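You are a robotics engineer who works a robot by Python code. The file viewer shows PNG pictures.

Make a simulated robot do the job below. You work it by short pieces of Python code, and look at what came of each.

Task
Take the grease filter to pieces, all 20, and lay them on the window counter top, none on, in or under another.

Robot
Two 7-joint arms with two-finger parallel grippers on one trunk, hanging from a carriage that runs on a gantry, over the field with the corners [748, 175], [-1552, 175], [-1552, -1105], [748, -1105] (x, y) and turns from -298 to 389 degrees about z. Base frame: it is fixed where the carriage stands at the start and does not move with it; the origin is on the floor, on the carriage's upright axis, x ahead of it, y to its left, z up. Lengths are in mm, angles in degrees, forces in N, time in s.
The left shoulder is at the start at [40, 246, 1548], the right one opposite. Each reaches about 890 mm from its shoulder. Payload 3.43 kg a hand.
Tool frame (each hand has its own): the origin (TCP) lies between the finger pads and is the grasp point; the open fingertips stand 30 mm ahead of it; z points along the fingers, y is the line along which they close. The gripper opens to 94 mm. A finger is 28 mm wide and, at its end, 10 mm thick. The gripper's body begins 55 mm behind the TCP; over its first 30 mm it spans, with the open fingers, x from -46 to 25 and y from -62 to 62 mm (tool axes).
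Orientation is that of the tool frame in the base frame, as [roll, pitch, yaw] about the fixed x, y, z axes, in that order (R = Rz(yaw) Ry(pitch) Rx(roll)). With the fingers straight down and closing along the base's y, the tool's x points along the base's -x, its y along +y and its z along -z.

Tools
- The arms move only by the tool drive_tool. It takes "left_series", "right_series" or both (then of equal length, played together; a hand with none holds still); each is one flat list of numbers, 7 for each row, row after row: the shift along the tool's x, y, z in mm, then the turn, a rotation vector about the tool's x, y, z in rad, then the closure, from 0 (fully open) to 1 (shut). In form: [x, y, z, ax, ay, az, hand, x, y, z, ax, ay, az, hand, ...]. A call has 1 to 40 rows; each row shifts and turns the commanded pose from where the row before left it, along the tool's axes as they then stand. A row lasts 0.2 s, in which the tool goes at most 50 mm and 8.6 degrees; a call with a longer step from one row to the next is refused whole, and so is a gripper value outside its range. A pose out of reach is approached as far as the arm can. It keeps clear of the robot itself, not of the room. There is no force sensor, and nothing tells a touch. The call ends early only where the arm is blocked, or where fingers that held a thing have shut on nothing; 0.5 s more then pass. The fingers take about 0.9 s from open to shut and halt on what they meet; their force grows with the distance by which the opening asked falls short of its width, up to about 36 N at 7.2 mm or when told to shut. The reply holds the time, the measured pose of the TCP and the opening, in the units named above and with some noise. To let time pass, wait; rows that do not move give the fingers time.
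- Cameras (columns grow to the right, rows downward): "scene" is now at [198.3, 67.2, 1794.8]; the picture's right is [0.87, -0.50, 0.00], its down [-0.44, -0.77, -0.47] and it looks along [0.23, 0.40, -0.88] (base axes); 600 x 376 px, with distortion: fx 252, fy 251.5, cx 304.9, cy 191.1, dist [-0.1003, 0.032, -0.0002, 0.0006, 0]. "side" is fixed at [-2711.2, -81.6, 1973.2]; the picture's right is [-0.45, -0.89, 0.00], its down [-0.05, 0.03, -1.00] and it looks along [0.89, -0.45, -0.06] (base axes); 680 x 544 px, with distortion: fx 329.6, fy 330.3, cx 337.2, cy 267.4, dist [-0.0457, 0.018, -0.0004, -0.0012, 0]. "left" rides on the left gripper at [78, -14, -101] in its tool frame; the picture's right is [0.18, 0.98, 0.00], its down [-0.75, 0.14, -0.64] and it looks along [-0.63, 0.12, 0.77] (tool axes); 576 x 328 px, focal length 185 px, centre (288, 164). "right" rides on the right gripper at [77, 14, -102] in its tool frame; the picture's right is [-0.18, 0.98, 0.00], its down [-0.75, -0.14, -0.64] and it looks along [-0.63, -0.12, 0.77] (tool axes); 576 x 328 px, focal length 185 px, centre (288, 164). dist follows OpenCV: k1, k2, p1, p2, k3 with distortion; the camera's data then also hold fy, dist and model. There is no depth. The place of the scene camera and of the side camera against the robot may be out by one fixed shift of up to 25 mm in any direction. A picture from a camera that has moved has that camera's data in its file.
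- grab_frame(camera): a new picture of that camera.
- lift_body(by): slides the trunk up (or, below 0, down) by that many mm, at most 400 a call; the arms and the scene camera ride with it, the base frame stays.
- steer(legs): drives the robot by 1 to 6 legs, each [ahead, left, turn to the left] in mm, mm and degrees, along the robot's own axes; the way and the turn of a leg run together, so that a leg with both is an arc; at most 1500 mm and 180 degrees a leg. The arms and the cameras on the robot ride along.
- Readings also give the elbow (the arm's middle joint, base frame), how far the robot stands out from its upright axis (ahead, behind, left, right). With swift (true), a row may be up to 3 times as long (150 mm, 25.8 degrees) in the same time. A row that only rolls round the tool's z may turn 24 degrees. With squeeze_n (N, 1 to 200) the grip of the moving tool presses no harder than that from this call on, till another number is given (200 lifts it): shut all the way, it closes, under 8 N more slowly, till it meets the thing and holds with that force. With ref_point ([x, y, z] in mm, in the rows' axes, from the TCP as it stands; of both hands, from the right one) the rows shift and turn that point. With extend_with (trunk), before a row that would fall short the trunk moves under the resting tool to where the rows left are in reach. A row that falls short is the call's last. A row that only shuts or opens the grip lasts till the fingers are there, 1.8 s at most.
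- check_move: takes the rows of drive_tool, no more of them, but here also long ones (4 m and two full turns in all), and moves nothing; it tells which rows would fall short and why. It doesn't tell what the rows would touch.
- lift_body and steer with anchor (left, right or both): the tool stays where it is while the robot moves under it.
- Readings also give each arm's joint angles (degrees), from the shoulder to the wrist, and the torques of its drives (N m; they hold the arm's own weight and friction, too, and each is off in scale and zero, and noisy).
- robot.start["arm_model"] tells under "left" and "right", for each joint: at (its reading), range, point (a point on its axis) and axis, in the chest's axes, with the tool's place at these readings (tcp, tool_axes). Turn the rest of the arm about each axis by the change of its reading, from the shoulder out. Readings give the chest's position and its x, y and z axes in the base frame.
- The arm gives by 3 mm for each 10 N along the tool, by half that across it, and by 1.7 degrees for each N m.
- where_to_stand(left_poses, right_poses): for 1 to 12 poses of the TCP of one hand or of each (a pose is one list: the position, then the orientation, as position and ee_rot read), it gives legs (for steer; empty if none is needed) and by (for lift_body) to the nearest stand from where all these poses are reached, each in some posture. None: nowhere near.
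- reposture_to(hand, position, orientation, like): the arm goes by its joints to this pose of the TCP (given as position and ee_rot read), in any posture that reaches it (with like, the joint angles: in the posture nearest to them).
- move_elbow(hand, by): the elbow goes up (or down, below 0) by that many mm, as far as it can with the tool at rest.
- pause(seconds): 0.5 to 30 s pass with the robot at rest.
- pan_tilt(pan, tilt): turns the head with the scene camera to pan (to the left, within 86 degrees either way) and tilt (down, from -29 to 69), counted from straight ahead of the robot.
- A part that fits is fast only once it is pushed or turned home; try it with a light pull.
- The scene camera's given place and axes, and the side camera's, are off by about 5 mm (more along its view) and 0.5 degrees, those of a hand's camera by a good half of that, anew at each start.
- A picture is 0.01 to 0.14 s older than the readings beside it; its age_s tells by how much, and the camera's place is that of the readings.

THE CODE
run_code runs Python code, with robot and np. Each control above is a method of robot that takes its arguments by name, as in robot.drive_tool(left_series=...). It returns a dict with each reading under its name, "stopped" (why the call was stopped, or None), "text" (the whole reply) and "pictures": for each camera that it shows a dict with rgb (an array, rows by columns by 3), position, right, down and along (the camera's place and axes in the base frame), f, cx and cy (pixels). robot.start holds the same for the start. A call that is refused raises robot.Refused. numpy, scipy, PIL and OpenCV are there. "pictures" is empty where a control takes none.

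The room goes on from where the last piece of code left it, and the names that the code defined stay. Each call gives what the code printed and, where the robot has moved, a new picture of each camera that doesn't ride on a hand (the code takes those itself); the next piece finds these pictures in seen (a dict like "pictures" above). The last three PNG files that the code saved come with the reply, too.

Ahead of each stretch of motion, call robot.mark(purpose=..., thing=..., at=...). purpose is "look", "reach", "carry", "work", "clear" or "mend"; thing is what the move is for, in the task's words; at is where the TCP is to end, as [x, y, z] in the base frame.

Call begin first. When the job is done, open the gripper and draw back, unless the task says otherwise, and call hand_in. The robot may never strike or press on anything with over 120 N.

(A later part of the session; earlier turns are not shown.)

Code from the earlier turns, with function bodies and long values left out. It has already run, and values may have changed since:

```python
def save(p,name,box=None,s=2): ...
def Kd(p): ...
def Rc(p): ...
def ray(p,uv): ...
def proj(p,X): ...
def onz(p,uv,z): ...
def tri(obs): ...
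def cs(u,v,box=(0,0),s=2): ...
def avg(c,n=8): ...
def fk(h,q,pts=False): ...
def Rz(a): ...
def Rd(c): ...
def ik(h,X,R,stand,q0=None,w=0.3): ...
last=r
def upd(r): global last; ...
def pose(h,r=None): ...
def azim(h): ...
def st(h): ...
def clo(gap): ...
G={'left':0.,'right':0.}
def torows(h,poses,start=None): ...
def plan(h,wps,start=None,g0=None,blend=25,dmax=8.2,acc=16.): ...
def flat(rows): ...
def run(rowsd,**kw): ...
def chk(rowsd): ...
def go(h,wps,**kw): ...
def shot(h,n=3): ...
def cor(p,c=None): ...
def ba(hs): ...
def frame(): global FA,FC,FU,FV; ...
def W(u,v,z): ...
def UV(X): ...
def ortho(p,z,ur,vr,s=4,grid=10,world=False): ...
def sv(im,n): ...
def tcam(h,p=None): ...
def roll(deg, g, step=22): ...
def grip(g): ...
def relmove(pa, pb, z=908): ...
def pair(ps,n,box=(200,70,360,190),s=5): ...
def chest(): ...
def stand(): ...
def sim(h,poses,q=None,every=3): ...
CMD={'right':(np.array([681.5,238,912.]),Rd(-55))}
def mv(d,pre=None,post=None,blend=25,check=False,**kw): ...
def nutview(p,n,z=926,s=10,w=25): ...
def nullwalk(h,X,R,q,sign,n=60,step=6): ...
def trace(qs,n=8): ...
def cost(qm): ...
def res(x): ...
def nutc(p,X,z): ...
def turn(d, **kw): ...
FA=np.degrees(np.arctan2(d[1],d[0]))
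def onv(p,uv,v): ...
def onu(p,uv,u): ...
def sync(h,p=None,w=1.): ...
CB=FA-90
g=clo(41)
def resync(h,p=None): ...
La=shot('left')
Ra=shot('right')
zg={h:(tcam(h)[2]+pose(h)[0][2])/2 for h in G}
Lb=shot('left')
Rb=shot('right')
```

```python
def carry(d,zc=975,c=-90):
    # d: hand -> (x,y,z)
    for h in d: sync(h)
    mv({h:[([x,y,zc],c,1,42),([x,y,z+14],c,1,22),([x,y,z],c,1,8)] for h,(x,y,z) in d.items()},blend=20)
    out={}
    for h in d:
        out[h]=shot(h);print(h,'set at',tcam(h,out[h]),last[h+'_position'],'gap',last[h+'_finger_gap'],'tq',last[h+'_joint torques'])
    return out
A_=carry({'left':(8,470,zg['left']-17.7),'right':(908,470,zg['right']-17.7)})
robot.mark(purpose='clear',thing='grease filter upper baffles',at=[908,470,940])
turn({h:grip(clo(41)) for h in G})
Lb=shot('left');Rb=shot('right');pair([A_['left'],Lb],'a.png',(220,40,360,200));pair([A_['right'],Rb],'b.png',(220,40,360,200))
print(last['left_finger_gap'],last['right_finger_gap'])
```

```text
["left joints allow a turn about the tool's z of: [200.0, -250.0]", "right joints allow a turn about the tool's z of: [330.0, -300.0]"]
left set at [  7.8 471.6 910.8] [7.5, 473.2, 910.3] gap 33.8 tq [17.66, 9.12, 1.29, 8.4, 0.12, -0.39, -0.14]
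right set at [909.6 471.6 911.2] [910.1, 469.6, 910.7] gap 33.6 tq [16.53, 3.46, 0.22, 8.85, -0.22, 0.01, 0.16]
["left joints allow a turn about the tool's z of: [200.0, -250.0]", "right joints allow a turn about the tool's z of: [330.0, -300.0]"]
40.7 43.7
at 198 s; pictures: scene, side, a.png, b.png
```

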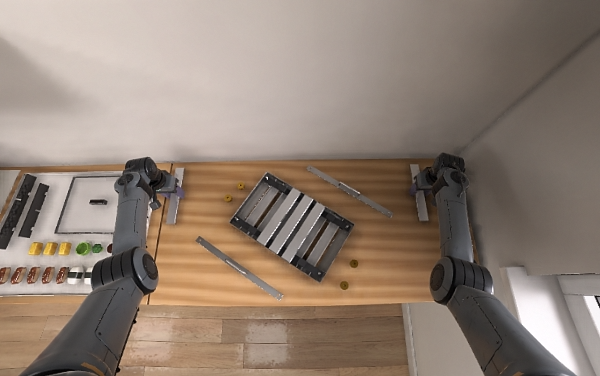

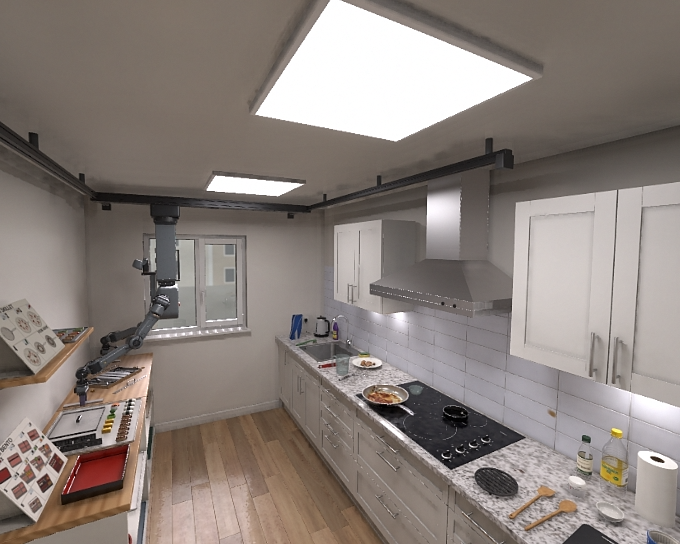

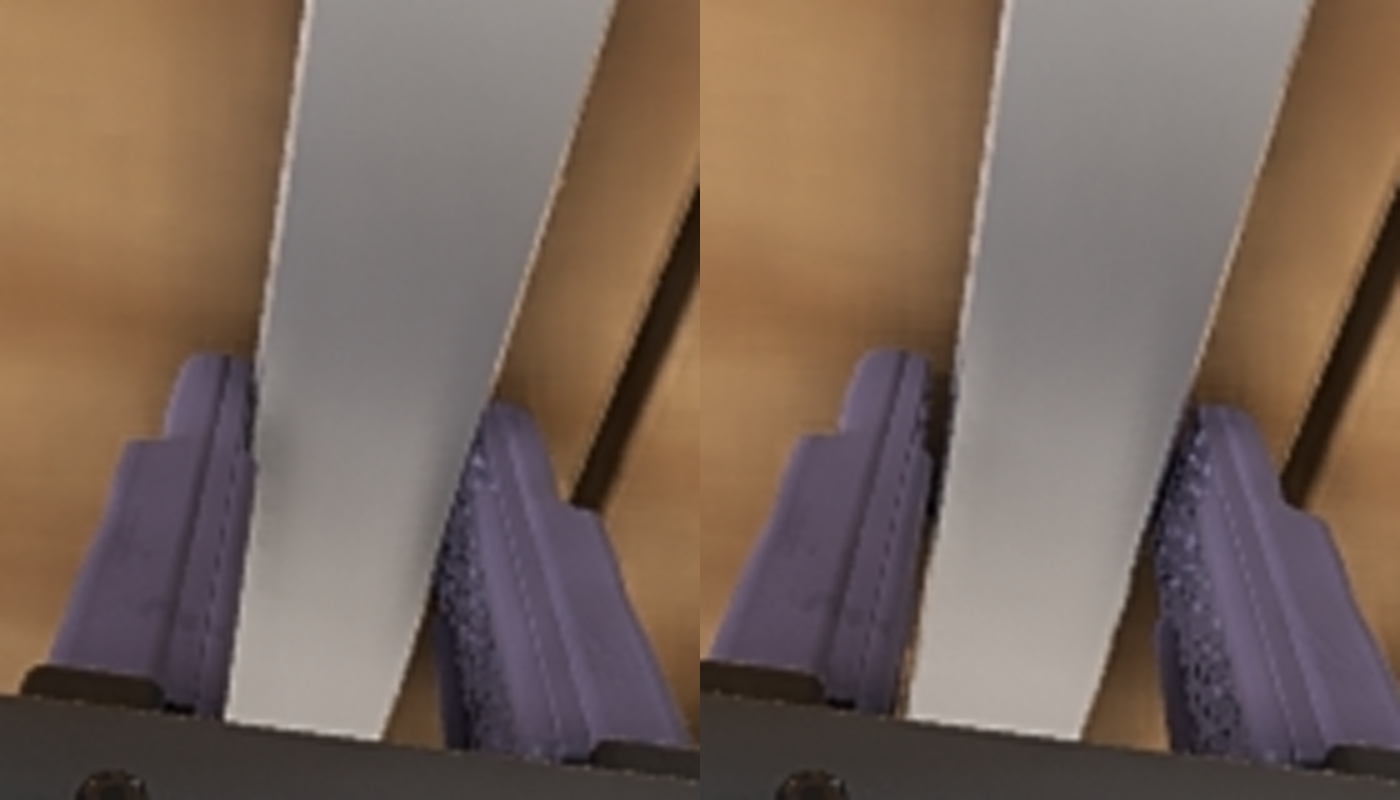

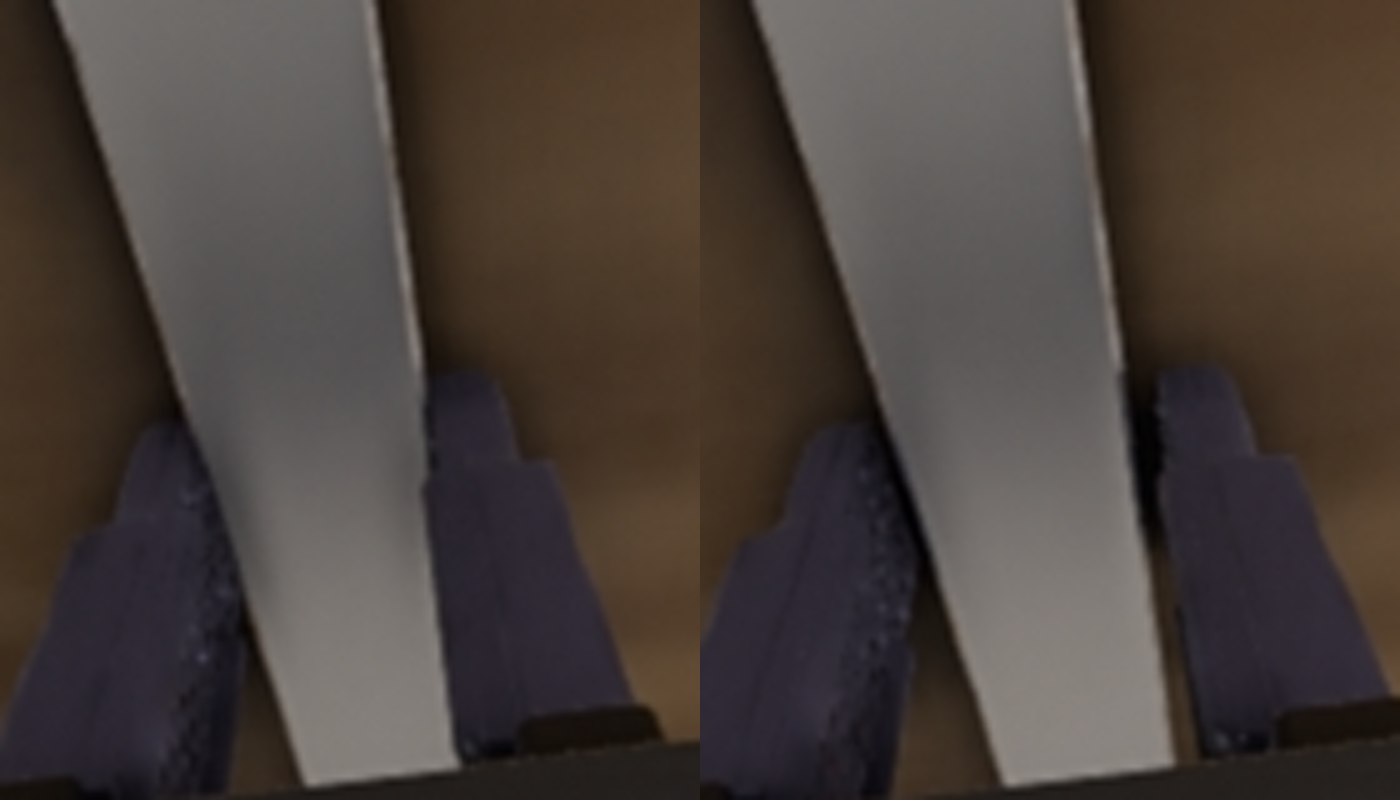

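```python
def reach(d,z=950,gap=40,c=None,zt=972):
    # d: hand -> (u,v)
    c=CB if c is None else c;g=clo(gap);w={}
    for h,(u,v) in d.items():
        p=CMD[h][0]
        w[h]=[([p[0],p[1],p[2]+22],None,G[h],25),([p[0],p[1],zt],None,G[h],35),(W(u,v,zt),c,g,45),(W(u,v,z),c,g,15)]
    mv(w,blend=18);out={}
    for h in d:
        out[h]=shot(h);print(h,'hover',UV(tcam(h,out[h])),UV(pose(h)[0]),'gap',last[h+'_finger_gap'],'rot',last[h+'_ee_rot'],'q',last[h+'_joint angles'])
    return out
robot.mark(purpose='reach',thing='grease filter upper baffle',at=W(50,0,929).tolist())
H=reach({'right':(50,0)})
sv(ortho(H['right'],908.5,(0,100),(-50,30),10,grid=5),'a.png');save(H['right'],'b.png')
```

```text
["right joints allow a turn about the tool's z of: [20.0, -360.0]"]
right hover [ 52.3  -0.8 948.5] [ 52.2  -2.5 948.5] gap 40.5 rot [179.9, -0.1, -123.3] q [6.1, -6.6, -40.8, 79.9, 32.3, -88.5, 41.0]
at 201 s; pictures: scene, side, a.png, b.png
```

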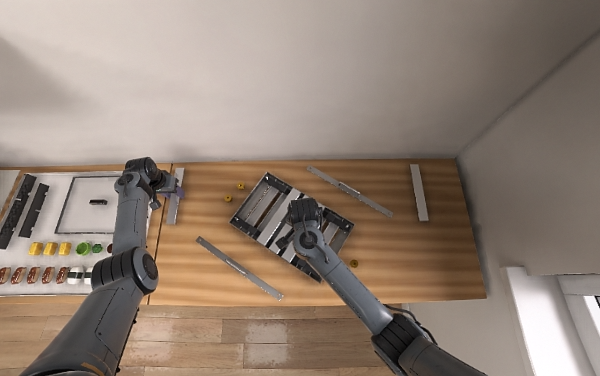

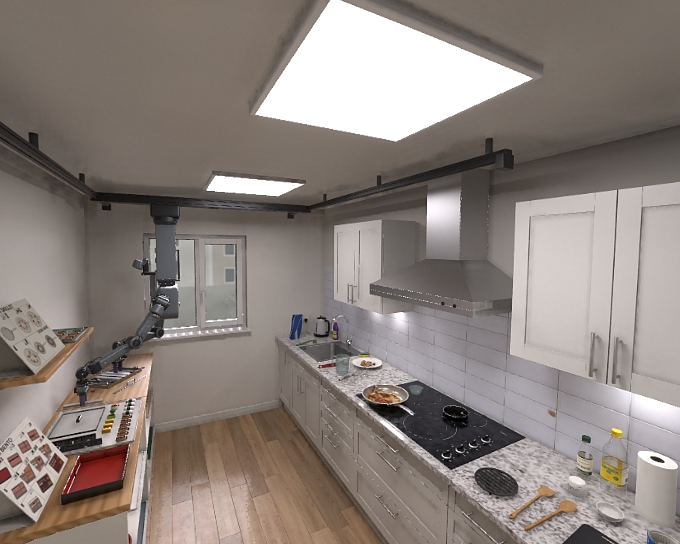

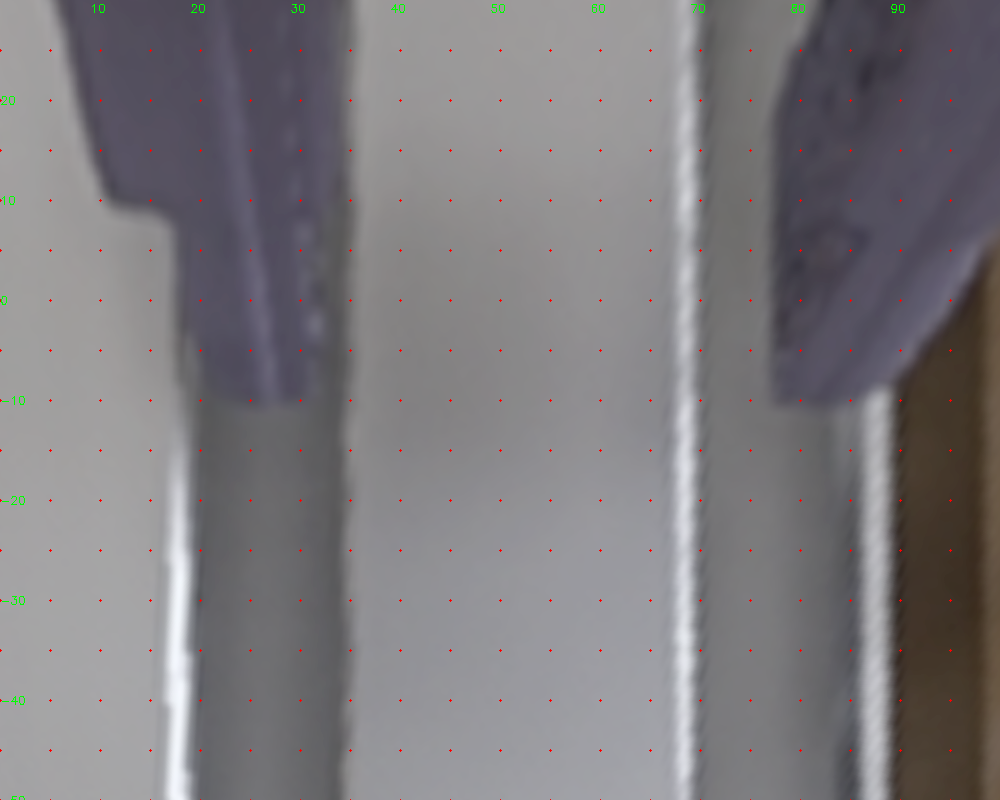

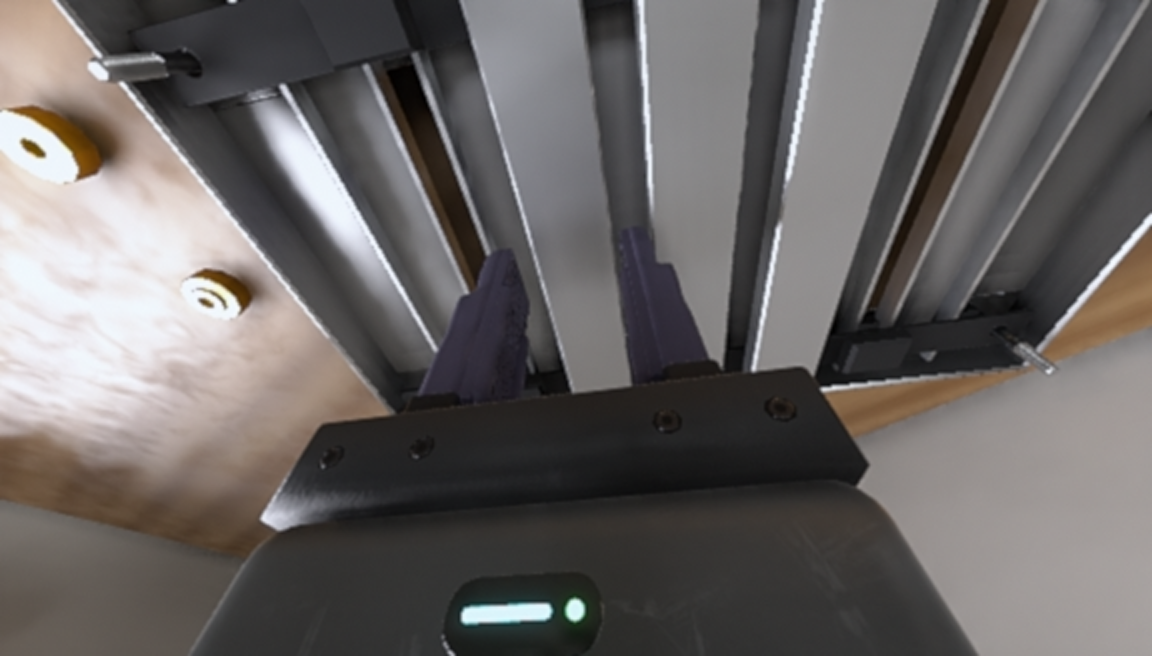

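```python
def pick(d,thing,at,z=928.5,c=None,wid=(31,36),sq=20,lift=(3,7,12,14,10)):
    # d: hand -> (u,v) as seen in that hand's hover picture
    c=CB if c is None else c
    for h in d:
        t=tcam(h,H[h]);t[2]=(t[2]+pose(h)[0][2]+CMD[h][0][2])/3;CMD[h]=(t,CMD[h][1])
    mv({h:[(W(u,v,z),c,G[h],9)] for h,(u,v) in d.items()})
    zg={};D={}
    for h in d:
        D[h]=shot(h,2);zg[h]=(tcam(h,D[h])[2]+pose(h)[0][2]+z)/3;print(h,'down',UV(tcam(h,D[h])),UV(pose(h)[0]),last[h+'_joint torques'])
    pair(list(D.values()),'d.png',(220,60,360,190),5)
    assert max(zg.values())<z+1.8
    turn({h:grip(1) for h in d},squeeze_n=sq)
    for h in d: print(h,'gap',last[h+'_finger_gap']);assert wid[0]<last[h+'_finger_gap']<wid[1]
    robot.mark(purpose='carry',thing=thing,at=at)
    if lift:
        turn({h:[[0,0,-s_,0,0,0,1] for s_ in lift] for h in d})
        for h in d: print(h,'lifted',UV(pose(h)[0]),'gap',last[h+'_finger_gap'],last[h+'_joint torques']);assert wid[0]<last[h+'_finger_gap']<wid[1]
    return zg
def liftcarry(d,zc=975,c=-90,zv=955):
    w={}
    for h,(x,y,z) in d.items():
        p=CMD[h][0]
        w[h]=[([p[0],p[1],p[2]+12],None,1,10),([p[0],p[1],zc+3],None,1,25),([x,y,zc],c,1,42),([x,y,z+14],c,1,22),([x,y,z],c,1,8)]
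    mv(w,blend=16);out={}
    for h in d:
        out[h]=shot(h,2);print(h,'set at',tcam(h,out[h]),last[h+'_position'],'gap',last[h+'_finger_gap'],'tq',last[h+'_joint torques'])
    return out
def release(hs,thing,gap=41):
    p=CMD[hs[-1]][0];robot.mark(purpose='clear',thing=thing,at=[float(p[0]),float(p[1]),float(p[2])])
    turn({h:grip(clo(gap)) for h in hs});print([last[h+'_finger_gap'] for h in hs])
UB='grease filter upper baffle'
zg=pick({'right':(52,-1)},UB,[850,470,911],lift=None)
A_=liftcarry({'right':(850,470,zg['right']-17.7)})
release(['right'],UB)
robot.mark(purpose='reach',thing=UB,at=W(-50,0,929).tolist())
H=reach({'left':(-50,0)})
sv(ortho(H['left'],908.5,(-100,0),(-50,30),10,grid=5),'a.png');save(H['left'],'b.png')
```

```text
["right joints allow a turn about the tool's z of: [0.0, -360.0]"]
right down [ 51.2  -1.1 930.1] [ 51.2  -0.9 930. ] [10.42, -10.5, -1.0, 10.11, -0.19, 0.27, 0.24]
["right joints allow a turn about the tool's z of: [0.0, -360.0]"]
right gap 33.4
["right joints allow a turn about the tool's z of: [330.0, -310.0]"]
right set at [848.2 472.1 911.9] [847.9, 470.9, 912.3] gap 33.4 tq [16.96, 1.34, -0.51, 10.05, -0.13, 0.09, 0.23]
["right joints allow a turn about the tool's z of: [330.0, -310.0]"]
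[43.0]
["left joints allow a turn about the tool's z of: [310.0, -180.0]"]
left hover [-50.1   0.9 951.1] [-51.5   1.4 951.5] gap 40.7 rot [-179.9, -0.1, -123.1] q [7.6, -2.0, -16.4, 81.4, -22.0, -89.2, 6.6]
at 211 s; pictures: scene, side, d.png, a.png, b.png
```

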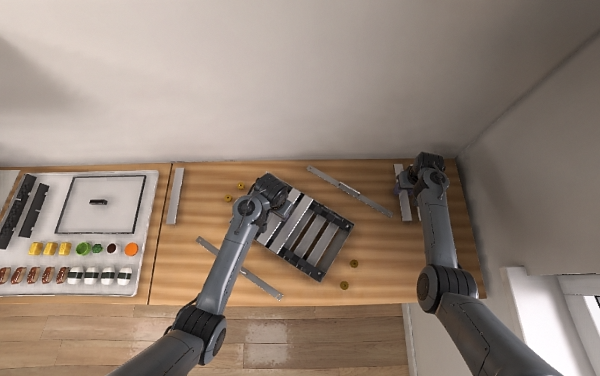

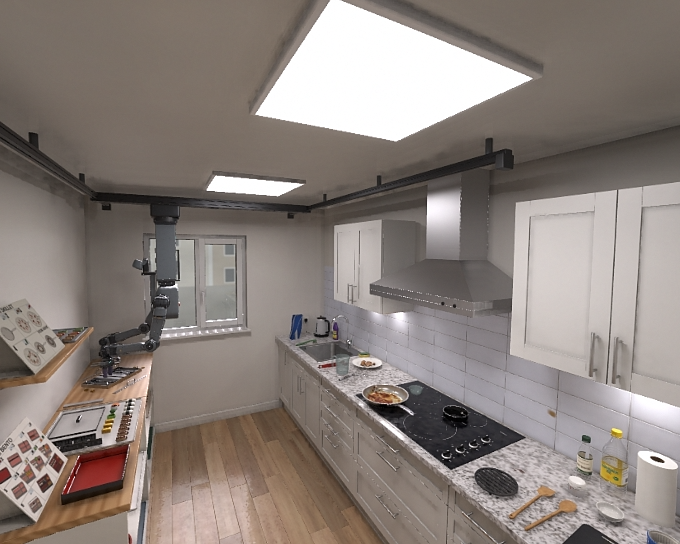

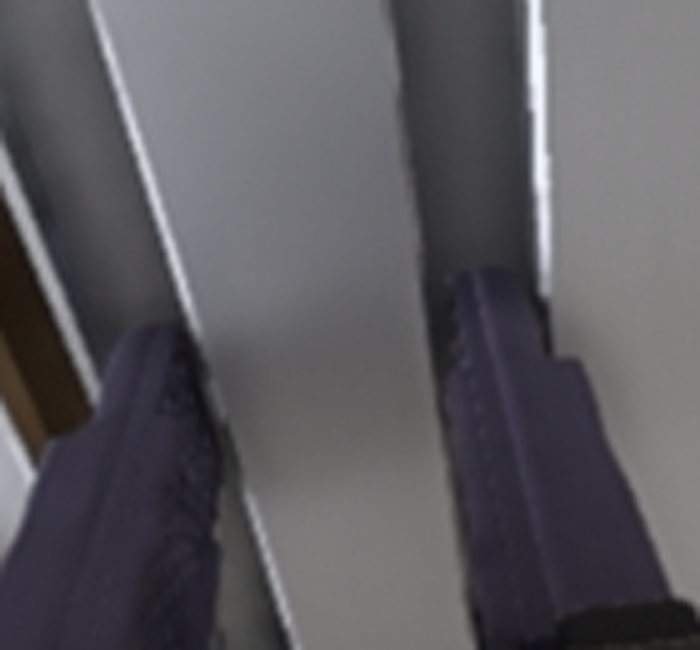

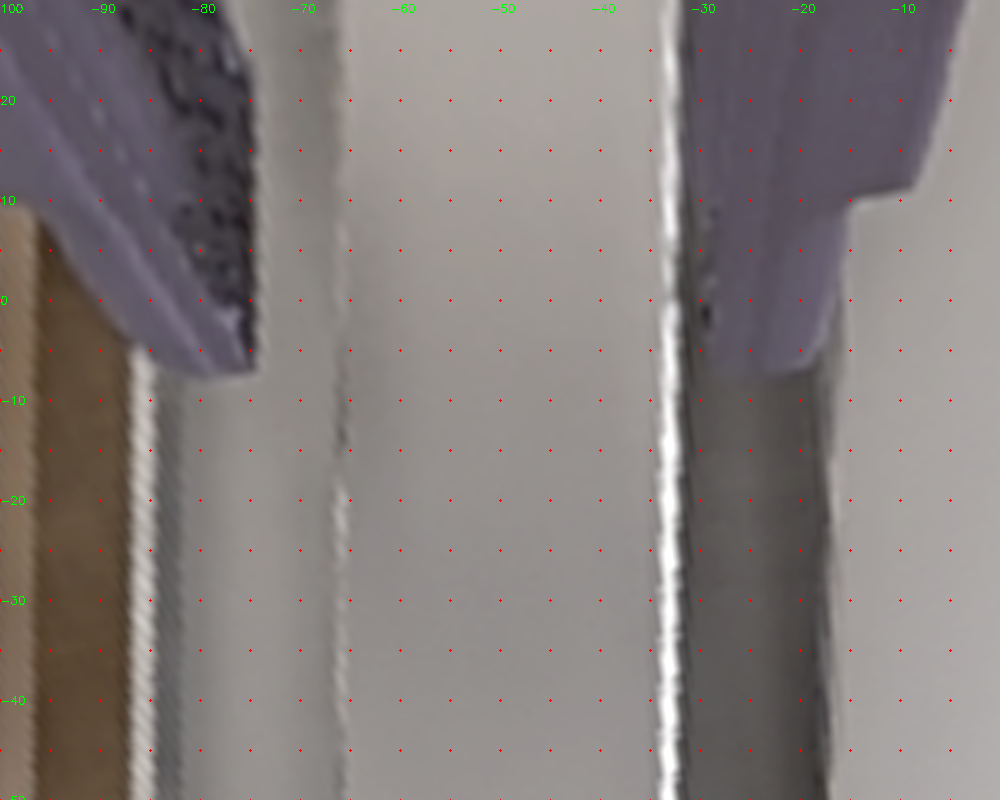

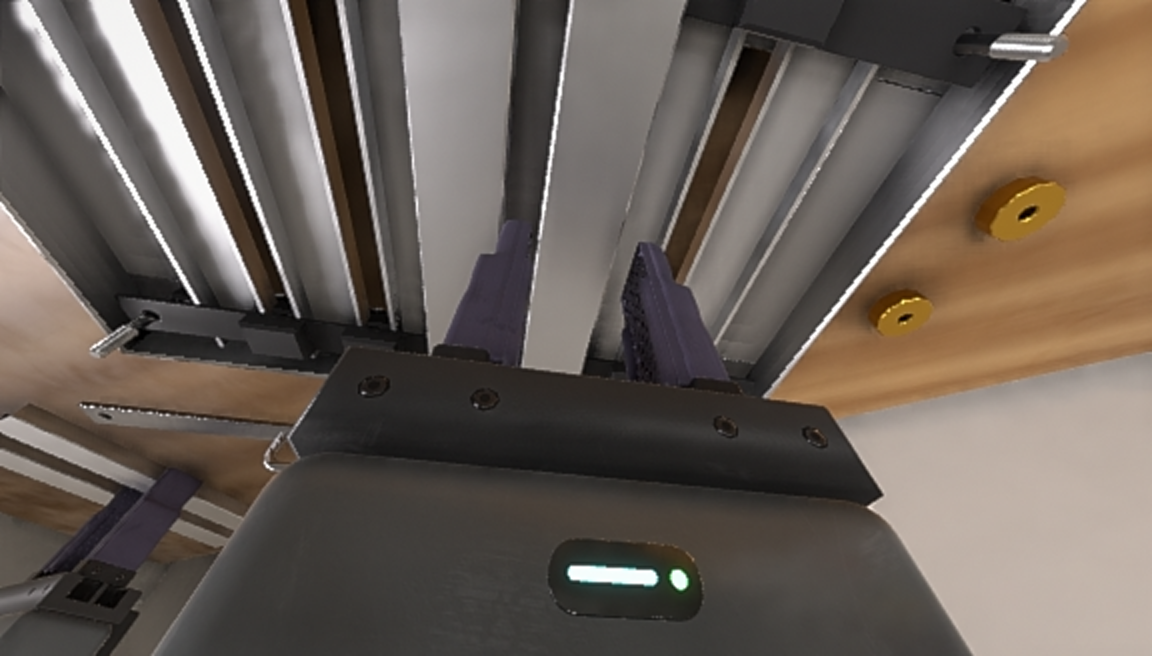

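```python
zg=pick({'left':(-49.3,0)},UB,[66,470,911],lift=None)
A_=liftcarry({'left':(66,470,zg['left']-17.7)})
release(['left'],UB)
robot.mark(purpose='reach',thing=UB,at=W(0,0,929).tolist())
H=reach({'right':(0,0)},gap=41)
sv(ortho(H['right'],908.5,(-50,50),(-50,30),10,grid=5),'a.png');save(H['right'],'b.png')
```

```text
["left joints allow a turn about the tool's z of: [310.0, -150.0]"]
left down [-47.9   1.6 928.2] [-49.3   3.  927.1] [11.89, -2.36, 1.13, 9.44, 0.0, -0.46, -0.17]
["left joints allow a turn about the tool's z of: [310.0, -150.0]"]
left gap 33.7
["left joints allow a turn about the tool's z of: [300.0, -330.0]"]
left set at [ 66.  471.2 910.4] [65.1, 471.3, 910.3] gap 33.7 tq [16.7, 7.04, 1.53, 8.17, 0.1, 0.03, -0.14]
["left joints allow a turn about the tool's z of: [300.0, -330.0]"]
[40.5]
["right joints allow a turn about the tool's z of: [20.0, -360.0]"]
right hover [ -4.2   1.2 952. ] [ -2.1   1.1 952.7] gap 43.0 rot [179.9, 0.0, -123.5] q [18.0, -8.7, -34.3, 66.4, -39.0, -84.9, 106.3]
at 222 s; pictures: scene, side, d.png, a.png, b.png
```

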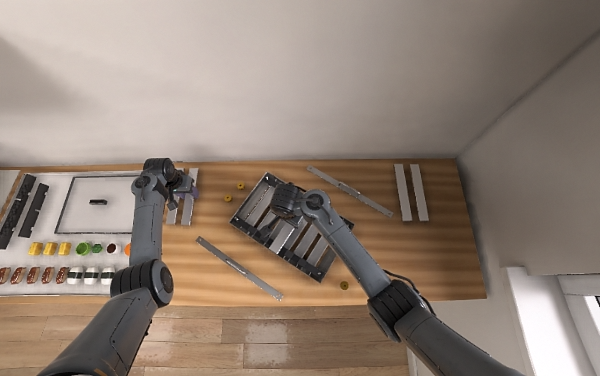

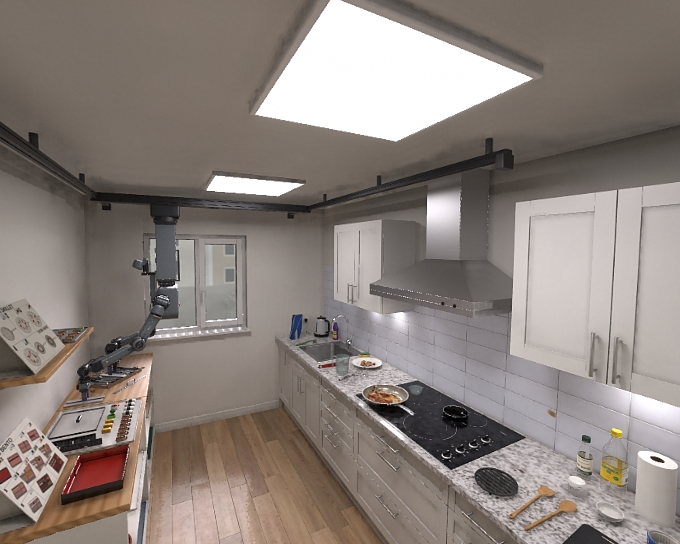

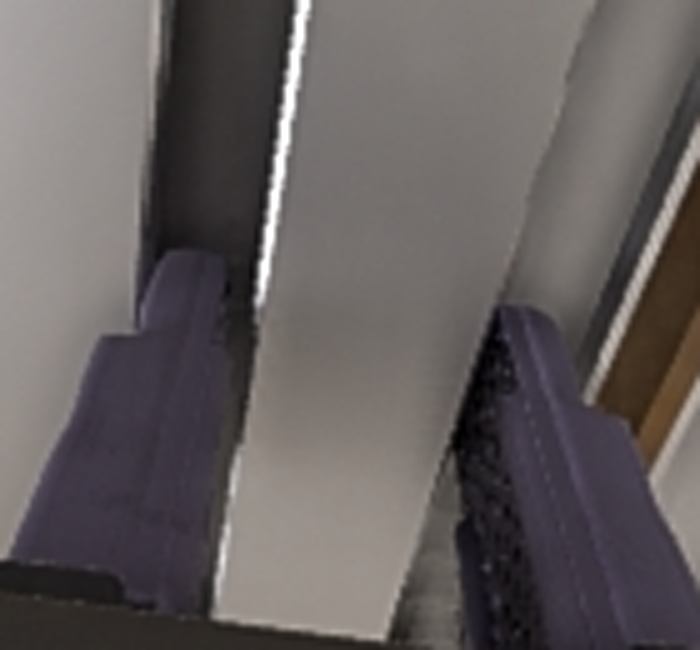

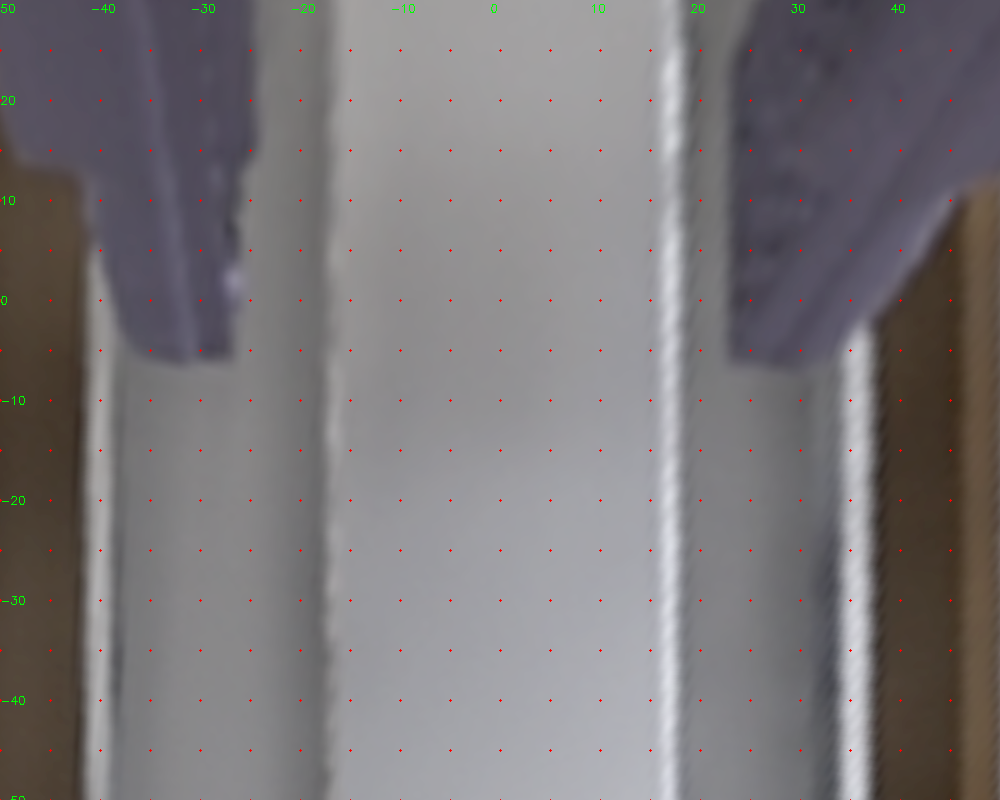

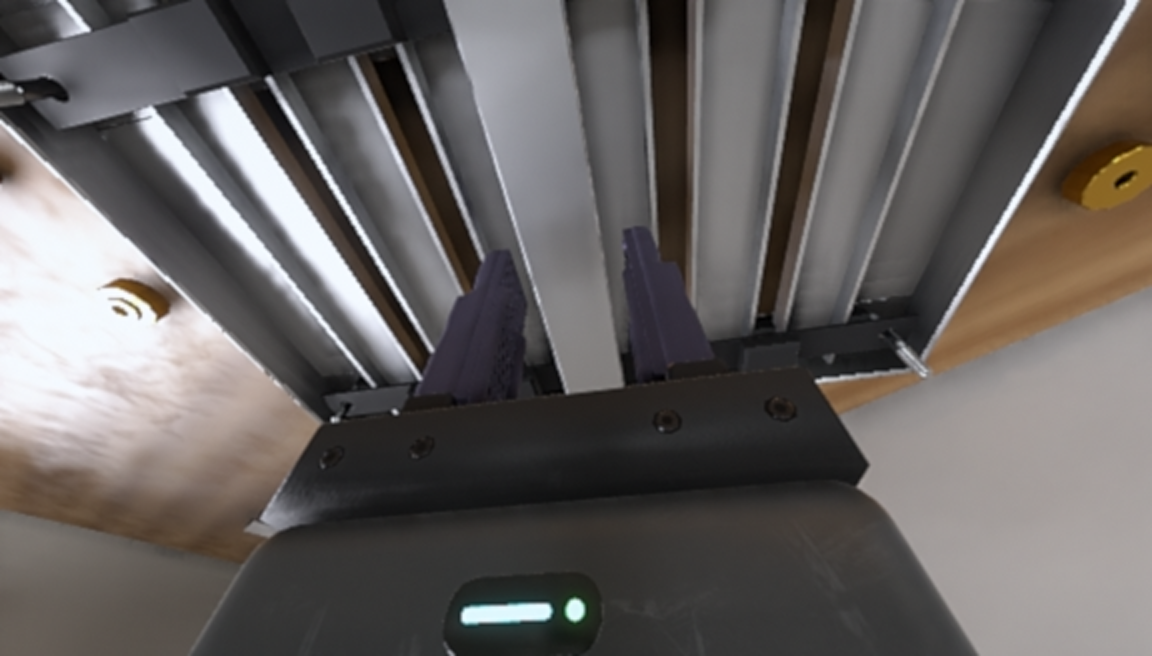

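```python
zg=pick({'right':(-.5,0)},UB,[902,222,911],lift=None)
A_=liftcarry({'right':(902,222,zg['right']-17.7)})
release(['right'],UB)
S4=avg('scene',6);save(S4,'a.png',(220,160,370,295),8)
```

```text
["right joints allow a turn about the tool's z of: [40.0, -360.0]"]
right down [  0.8   0.3 929.7] [  2.   -1.4 929.6] [13.19, -9.59, 0.93, 8.93, -0.1, 0.34, 0.2]
["right joints allow a turn about the tool's z of: [40.0, -360.0]"]
right gap 33.5
["right joints allow a turn about the tool's z of: [240.0, -270.0]"]
right set at [904.8 220.7 909.4] [904.1, 220.9, 909.8] gap 33.5 tq [3.67, 3.06, 1.76, 8.16, -0.29, -0.02, 0.24]
["right joints allow a turn about the tool's z of: [240.0, -270.0]"]
[40.5]
at 229 s; pictures: scene, side, d.png, a.png
```

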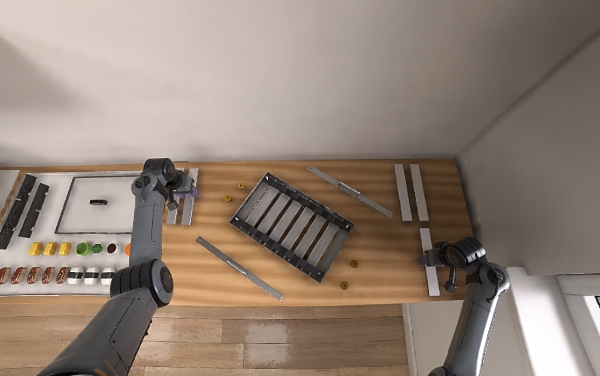

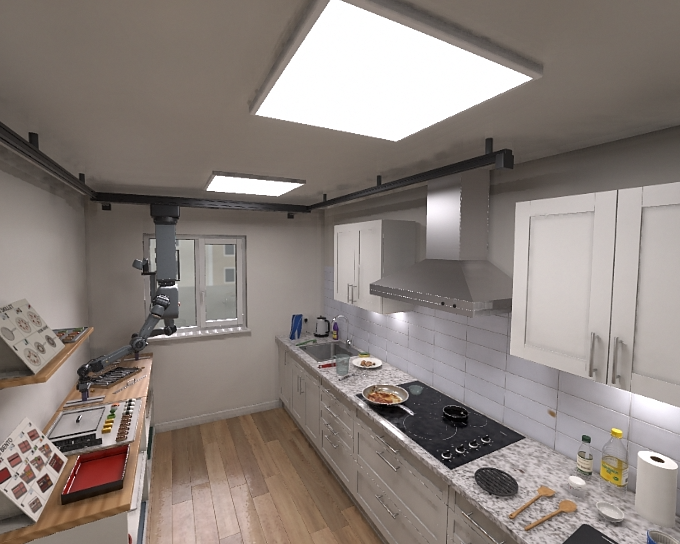

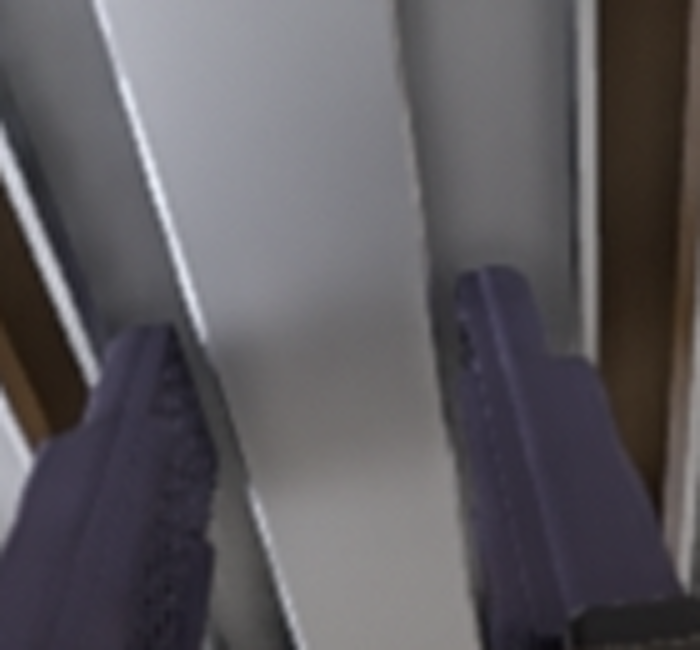

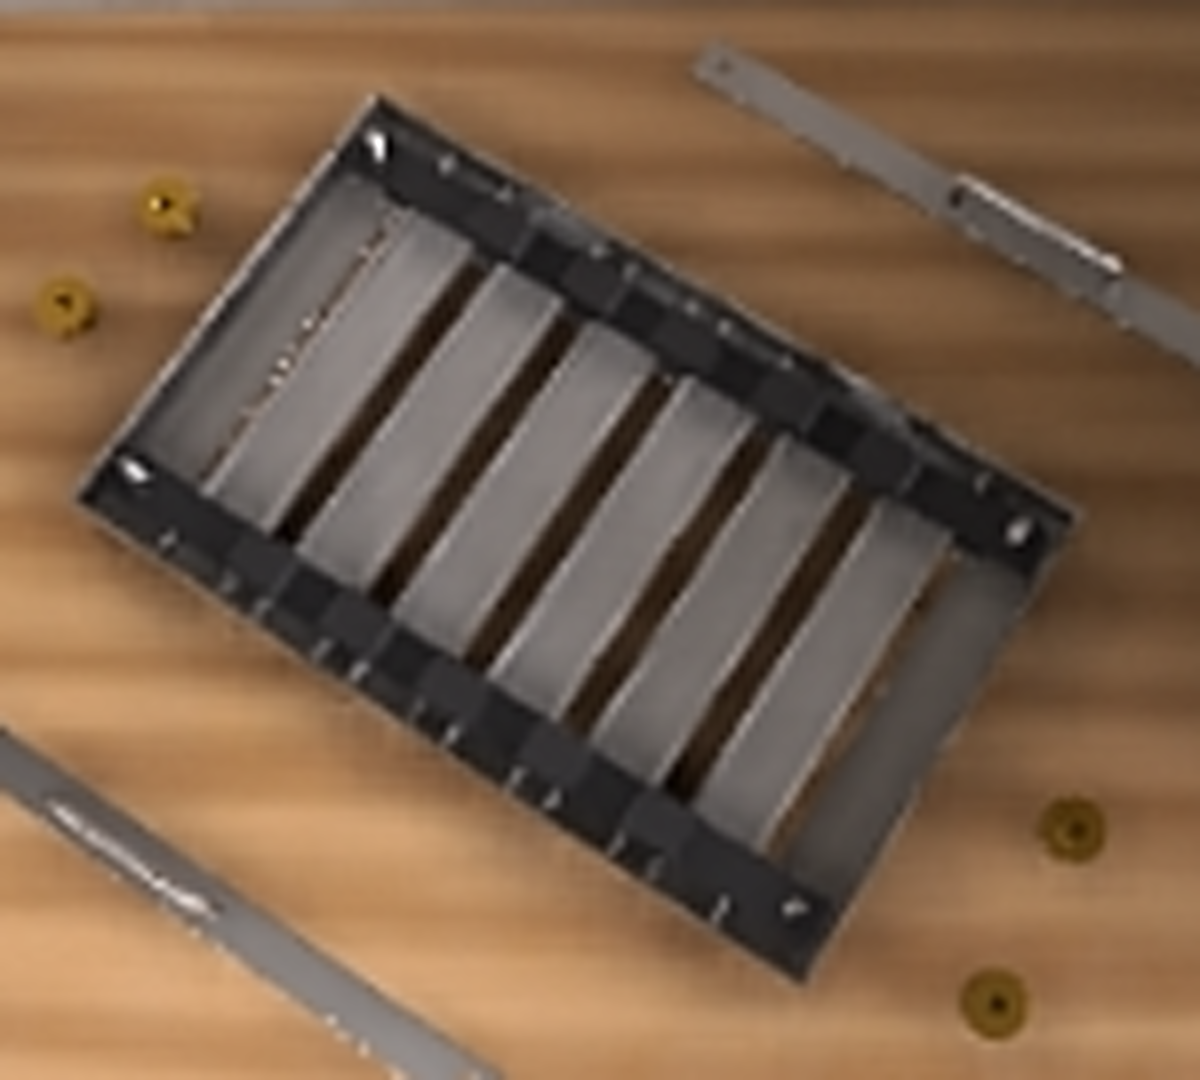

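```python
SP='grease filter spacer strip'
robot.mark(purpose='reach',thing=SP,at=W(0,-90,927.5).tolist())
H=reach({'left':(0,-90)},gap=40)
def bright(im,g=.6): return (255*(im/255.)**g).astype(np.uint8)
print(UV(cor(H['left'])['position']))
sv(bright(np.vstack([ortho(H['left'],z,(-130,130),(-125,-65),6,grid=10) for z in (904.5,896.5)])),'a.png');save(bright(H['left']['rgb']),'b.png')
```

```text
["left joints allow a turn about the tool's z of: [230.0, -250.0]"]
left hover [  0.9 -90.5 949.5] [  0.  -90.2 948.4] gap 40.5 rot [-180.0, 0.2, -123.2] q [-8.4, 2.8, -18.7, 99.1, -28.3, -90.0, 15.2]
[  15.6 -164.9 1050.2]
at 232 s; pictures: scene, side, a.png, b.png
```

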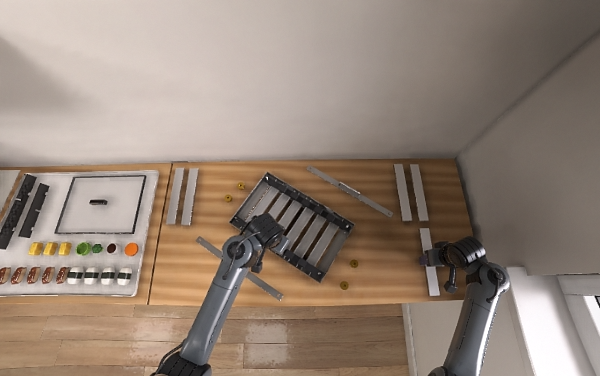

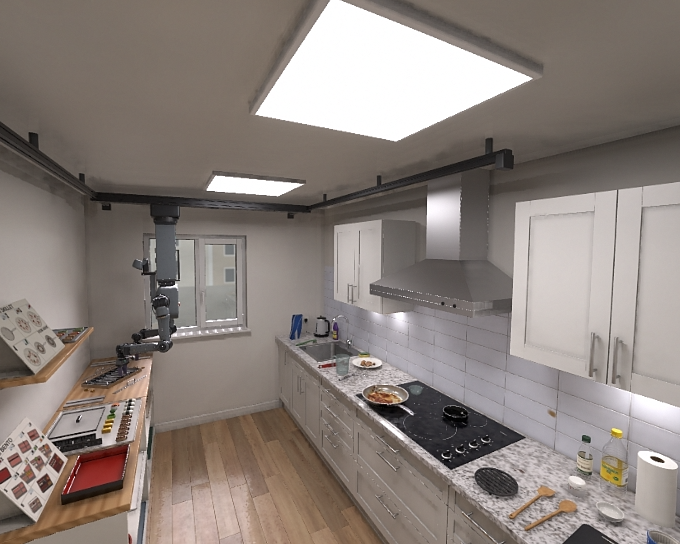

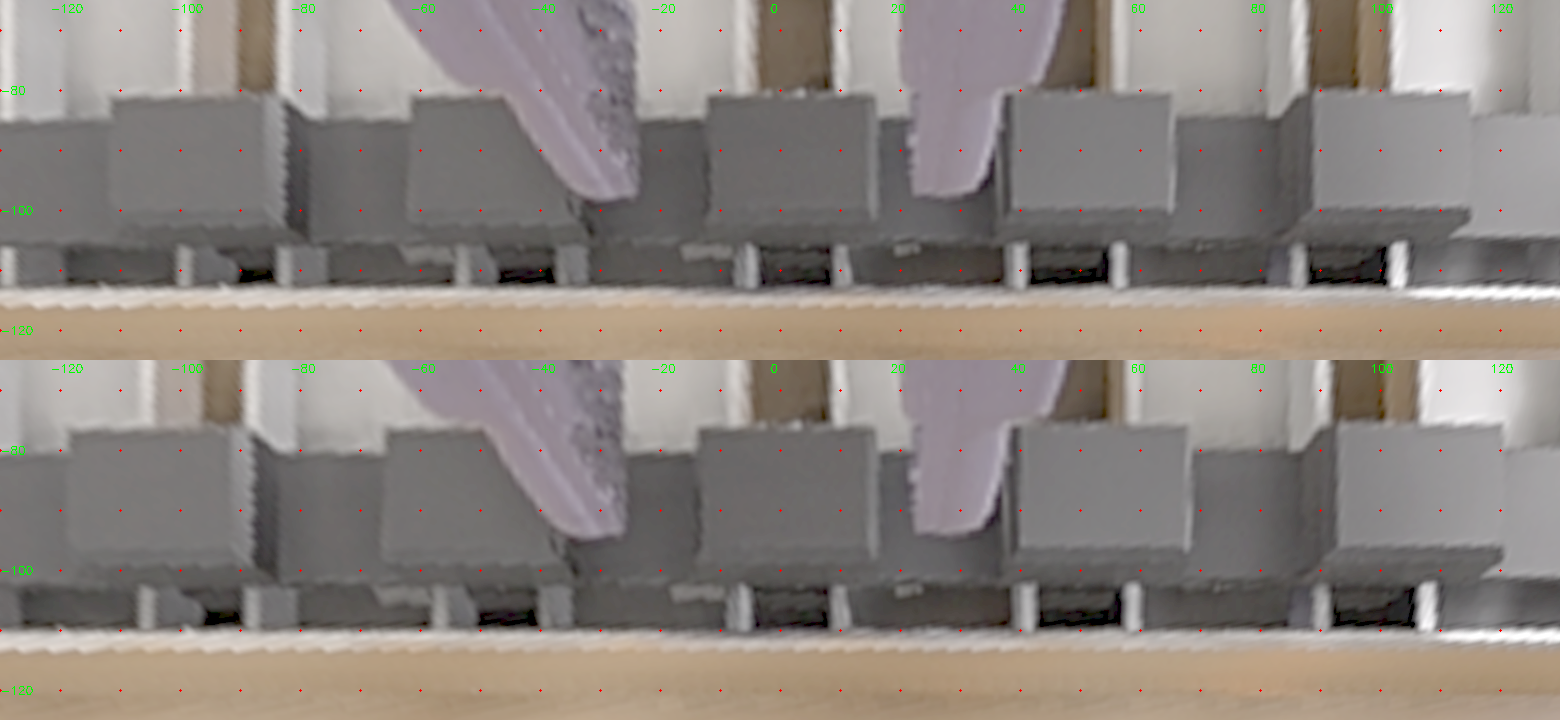

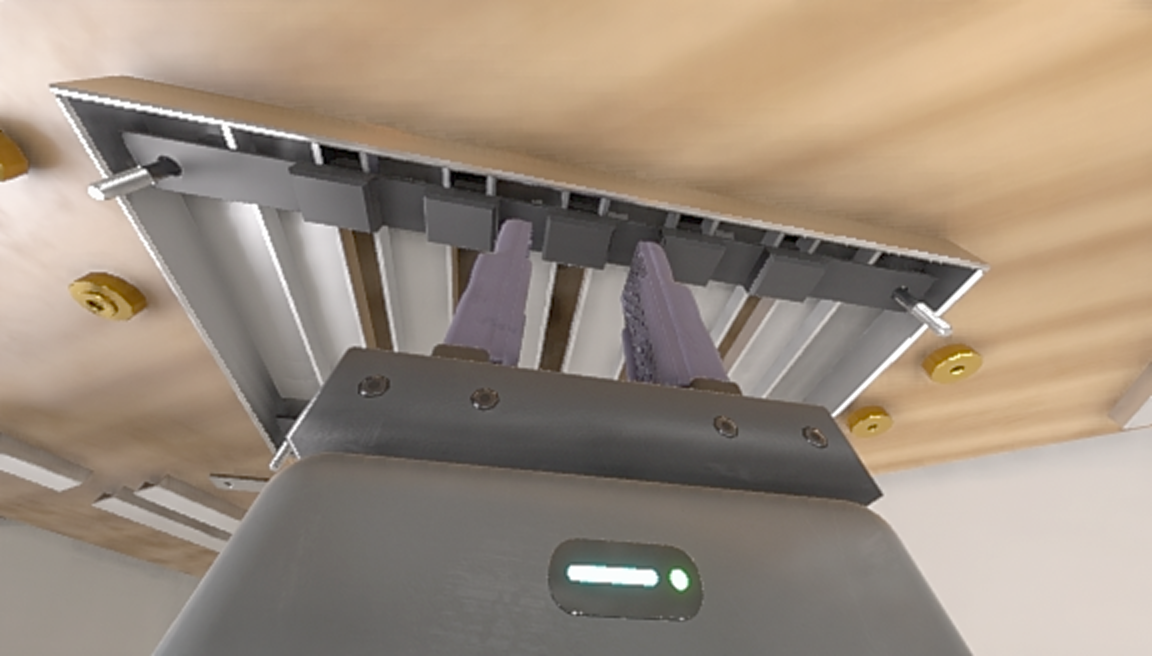

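```python
zg=pick({'left':(1.7,-90.1)},SP,W(0,-160,913).tolist(),z=927.8,wid=(25,30),sq=25,lift=(2,4,6,8,9,9,8,4))
Lb=shot('left');save(bright(Lb['rgb']),'b.png');print(UV(tcam('left',Lb)))
```

```text
["left joints allow a turn about the tool's z of: [310.0, -220.0]"]
left down [  0.8 -90.4 928.1] [ -0.5 -89.7 929.6] [6.45, -0.75, 0.49, 7.18, 0.23, 0.01, -0.1]
["left joints allow a turn about the tool's z of: [310.0, -220.0]"]
left gap 28.3
["left joints allow a turn about the tool's z of: [120.0, -230.0]"]
left lifted [  0.7 -89.7 977.5] gap 28.4 [6.88, -1.98, -0.01, 9.16, 0.1, -0.29, -0.15]
[ -0.8 -89.6 977.2]
at 236 s; pictures: scene, side, d.png, b.png
```

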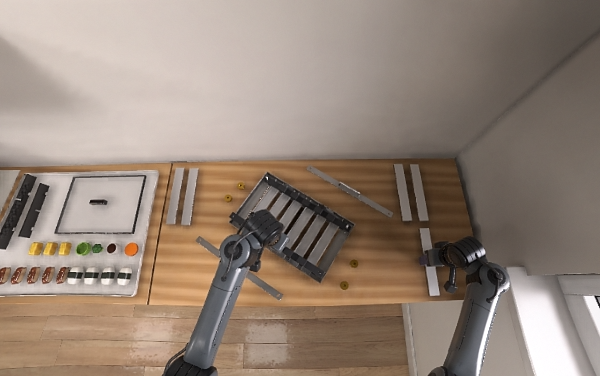

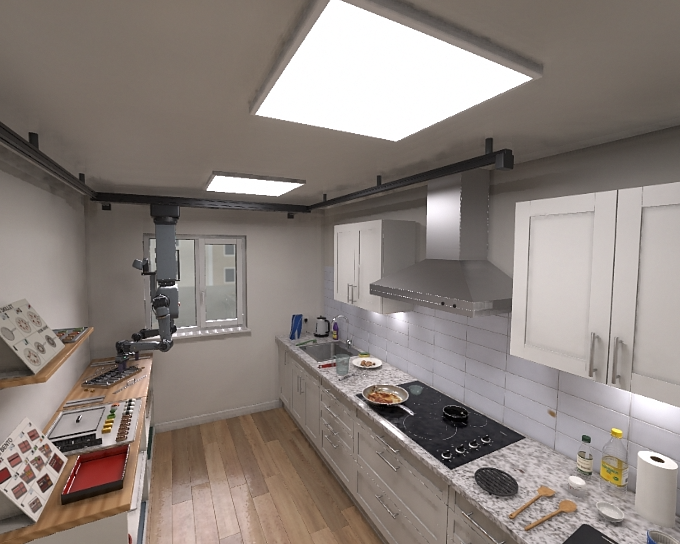

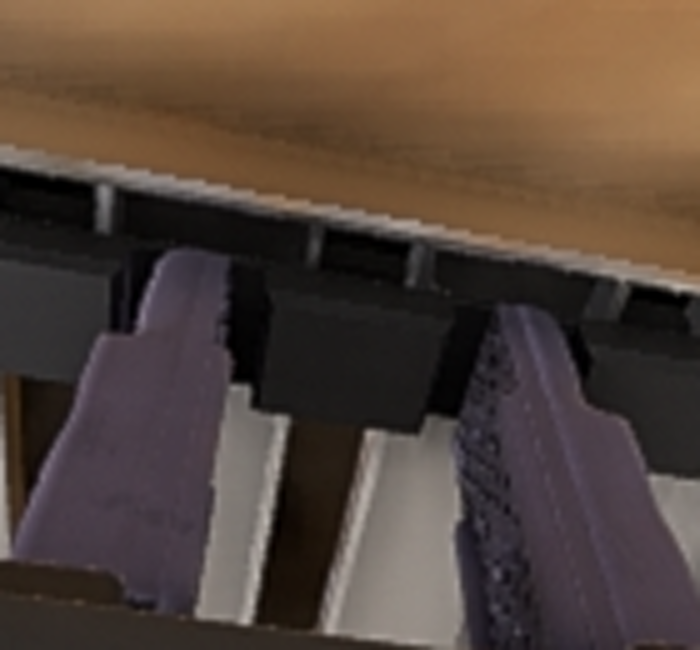

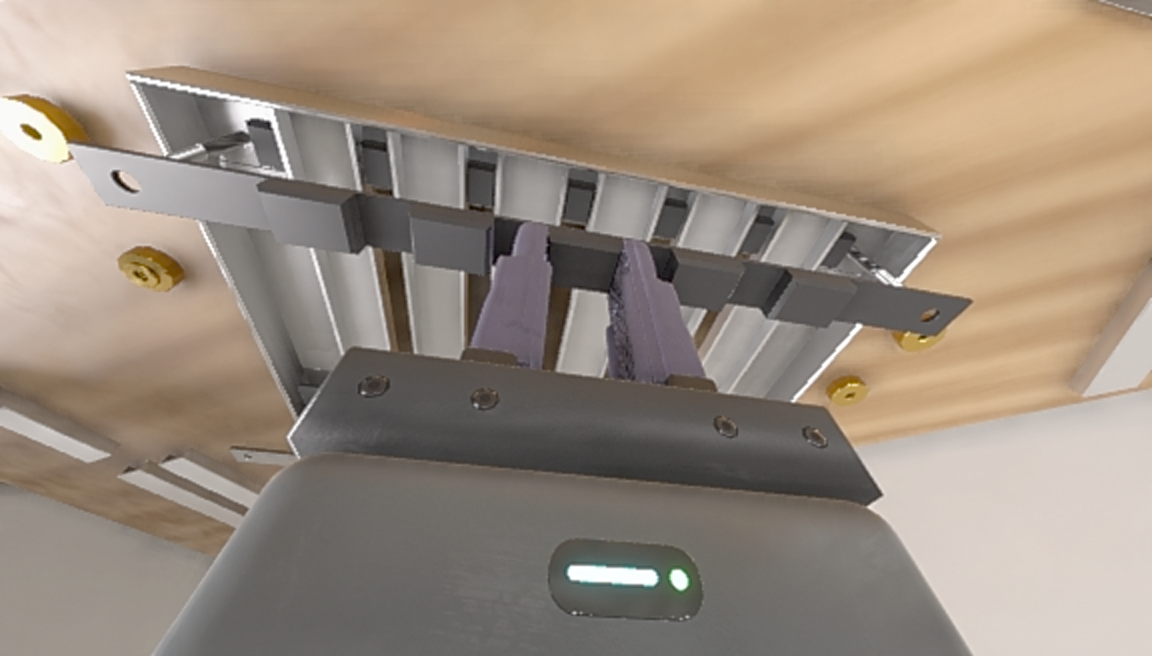

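```python
p=W(-5,-163,0)
A_=carry({'left':(p[0],p[1],zg['left']-15.6)},zc=977,c=CB)
release(['left'],SP,gap=40)
Lb=shot('left');sv(np.vstack([bright(A_['left']['rgb']),bright(Lb['rgb'])]).repeat(2,0).repeat(2,1),'c.png')
robot.mark(purpose='reach',thing=SP,at=W(0,90,927.5).tolist())
H=reach({'right':(0,90)},gap=40)
print(UV(cor(H['right'])['position']))
sv(bright(np.vstack([ortho(H['right'],z,(-100,100),(60,125),8,grid=10) for z in (904.5,894.5)])),'a.png');save(H['right'],'b.png')
```

```text
["left joints allow a turn about the tool's z of: [310.0, -210.0]"]
left set at [349.7 223.6 914.2] [349.6, 225.3, 913.7] gap 28.4 tq [3.59, 0.27, 1.34, 9.14, 0.05, -0.34, -0.19]
["left joints allow a turn about the tool's z of: [310.0, -210.0]"]
[40.1]
["right joints allow a turn about the tool's z of: [40.0, -360.0]"]
right hover [  1.4  90.5 949.1] [  3.4  88.8 949.5] gap 40.6 rot [179.8, -0.1, -123.3] q [23.4, -8.5, -26.6, 58.6, -25.8, -82.4, 85.3]
[ -14.    13.4 1051.3]
at 242 s; pictures: scene, side, c.png, a.png, b.png
```

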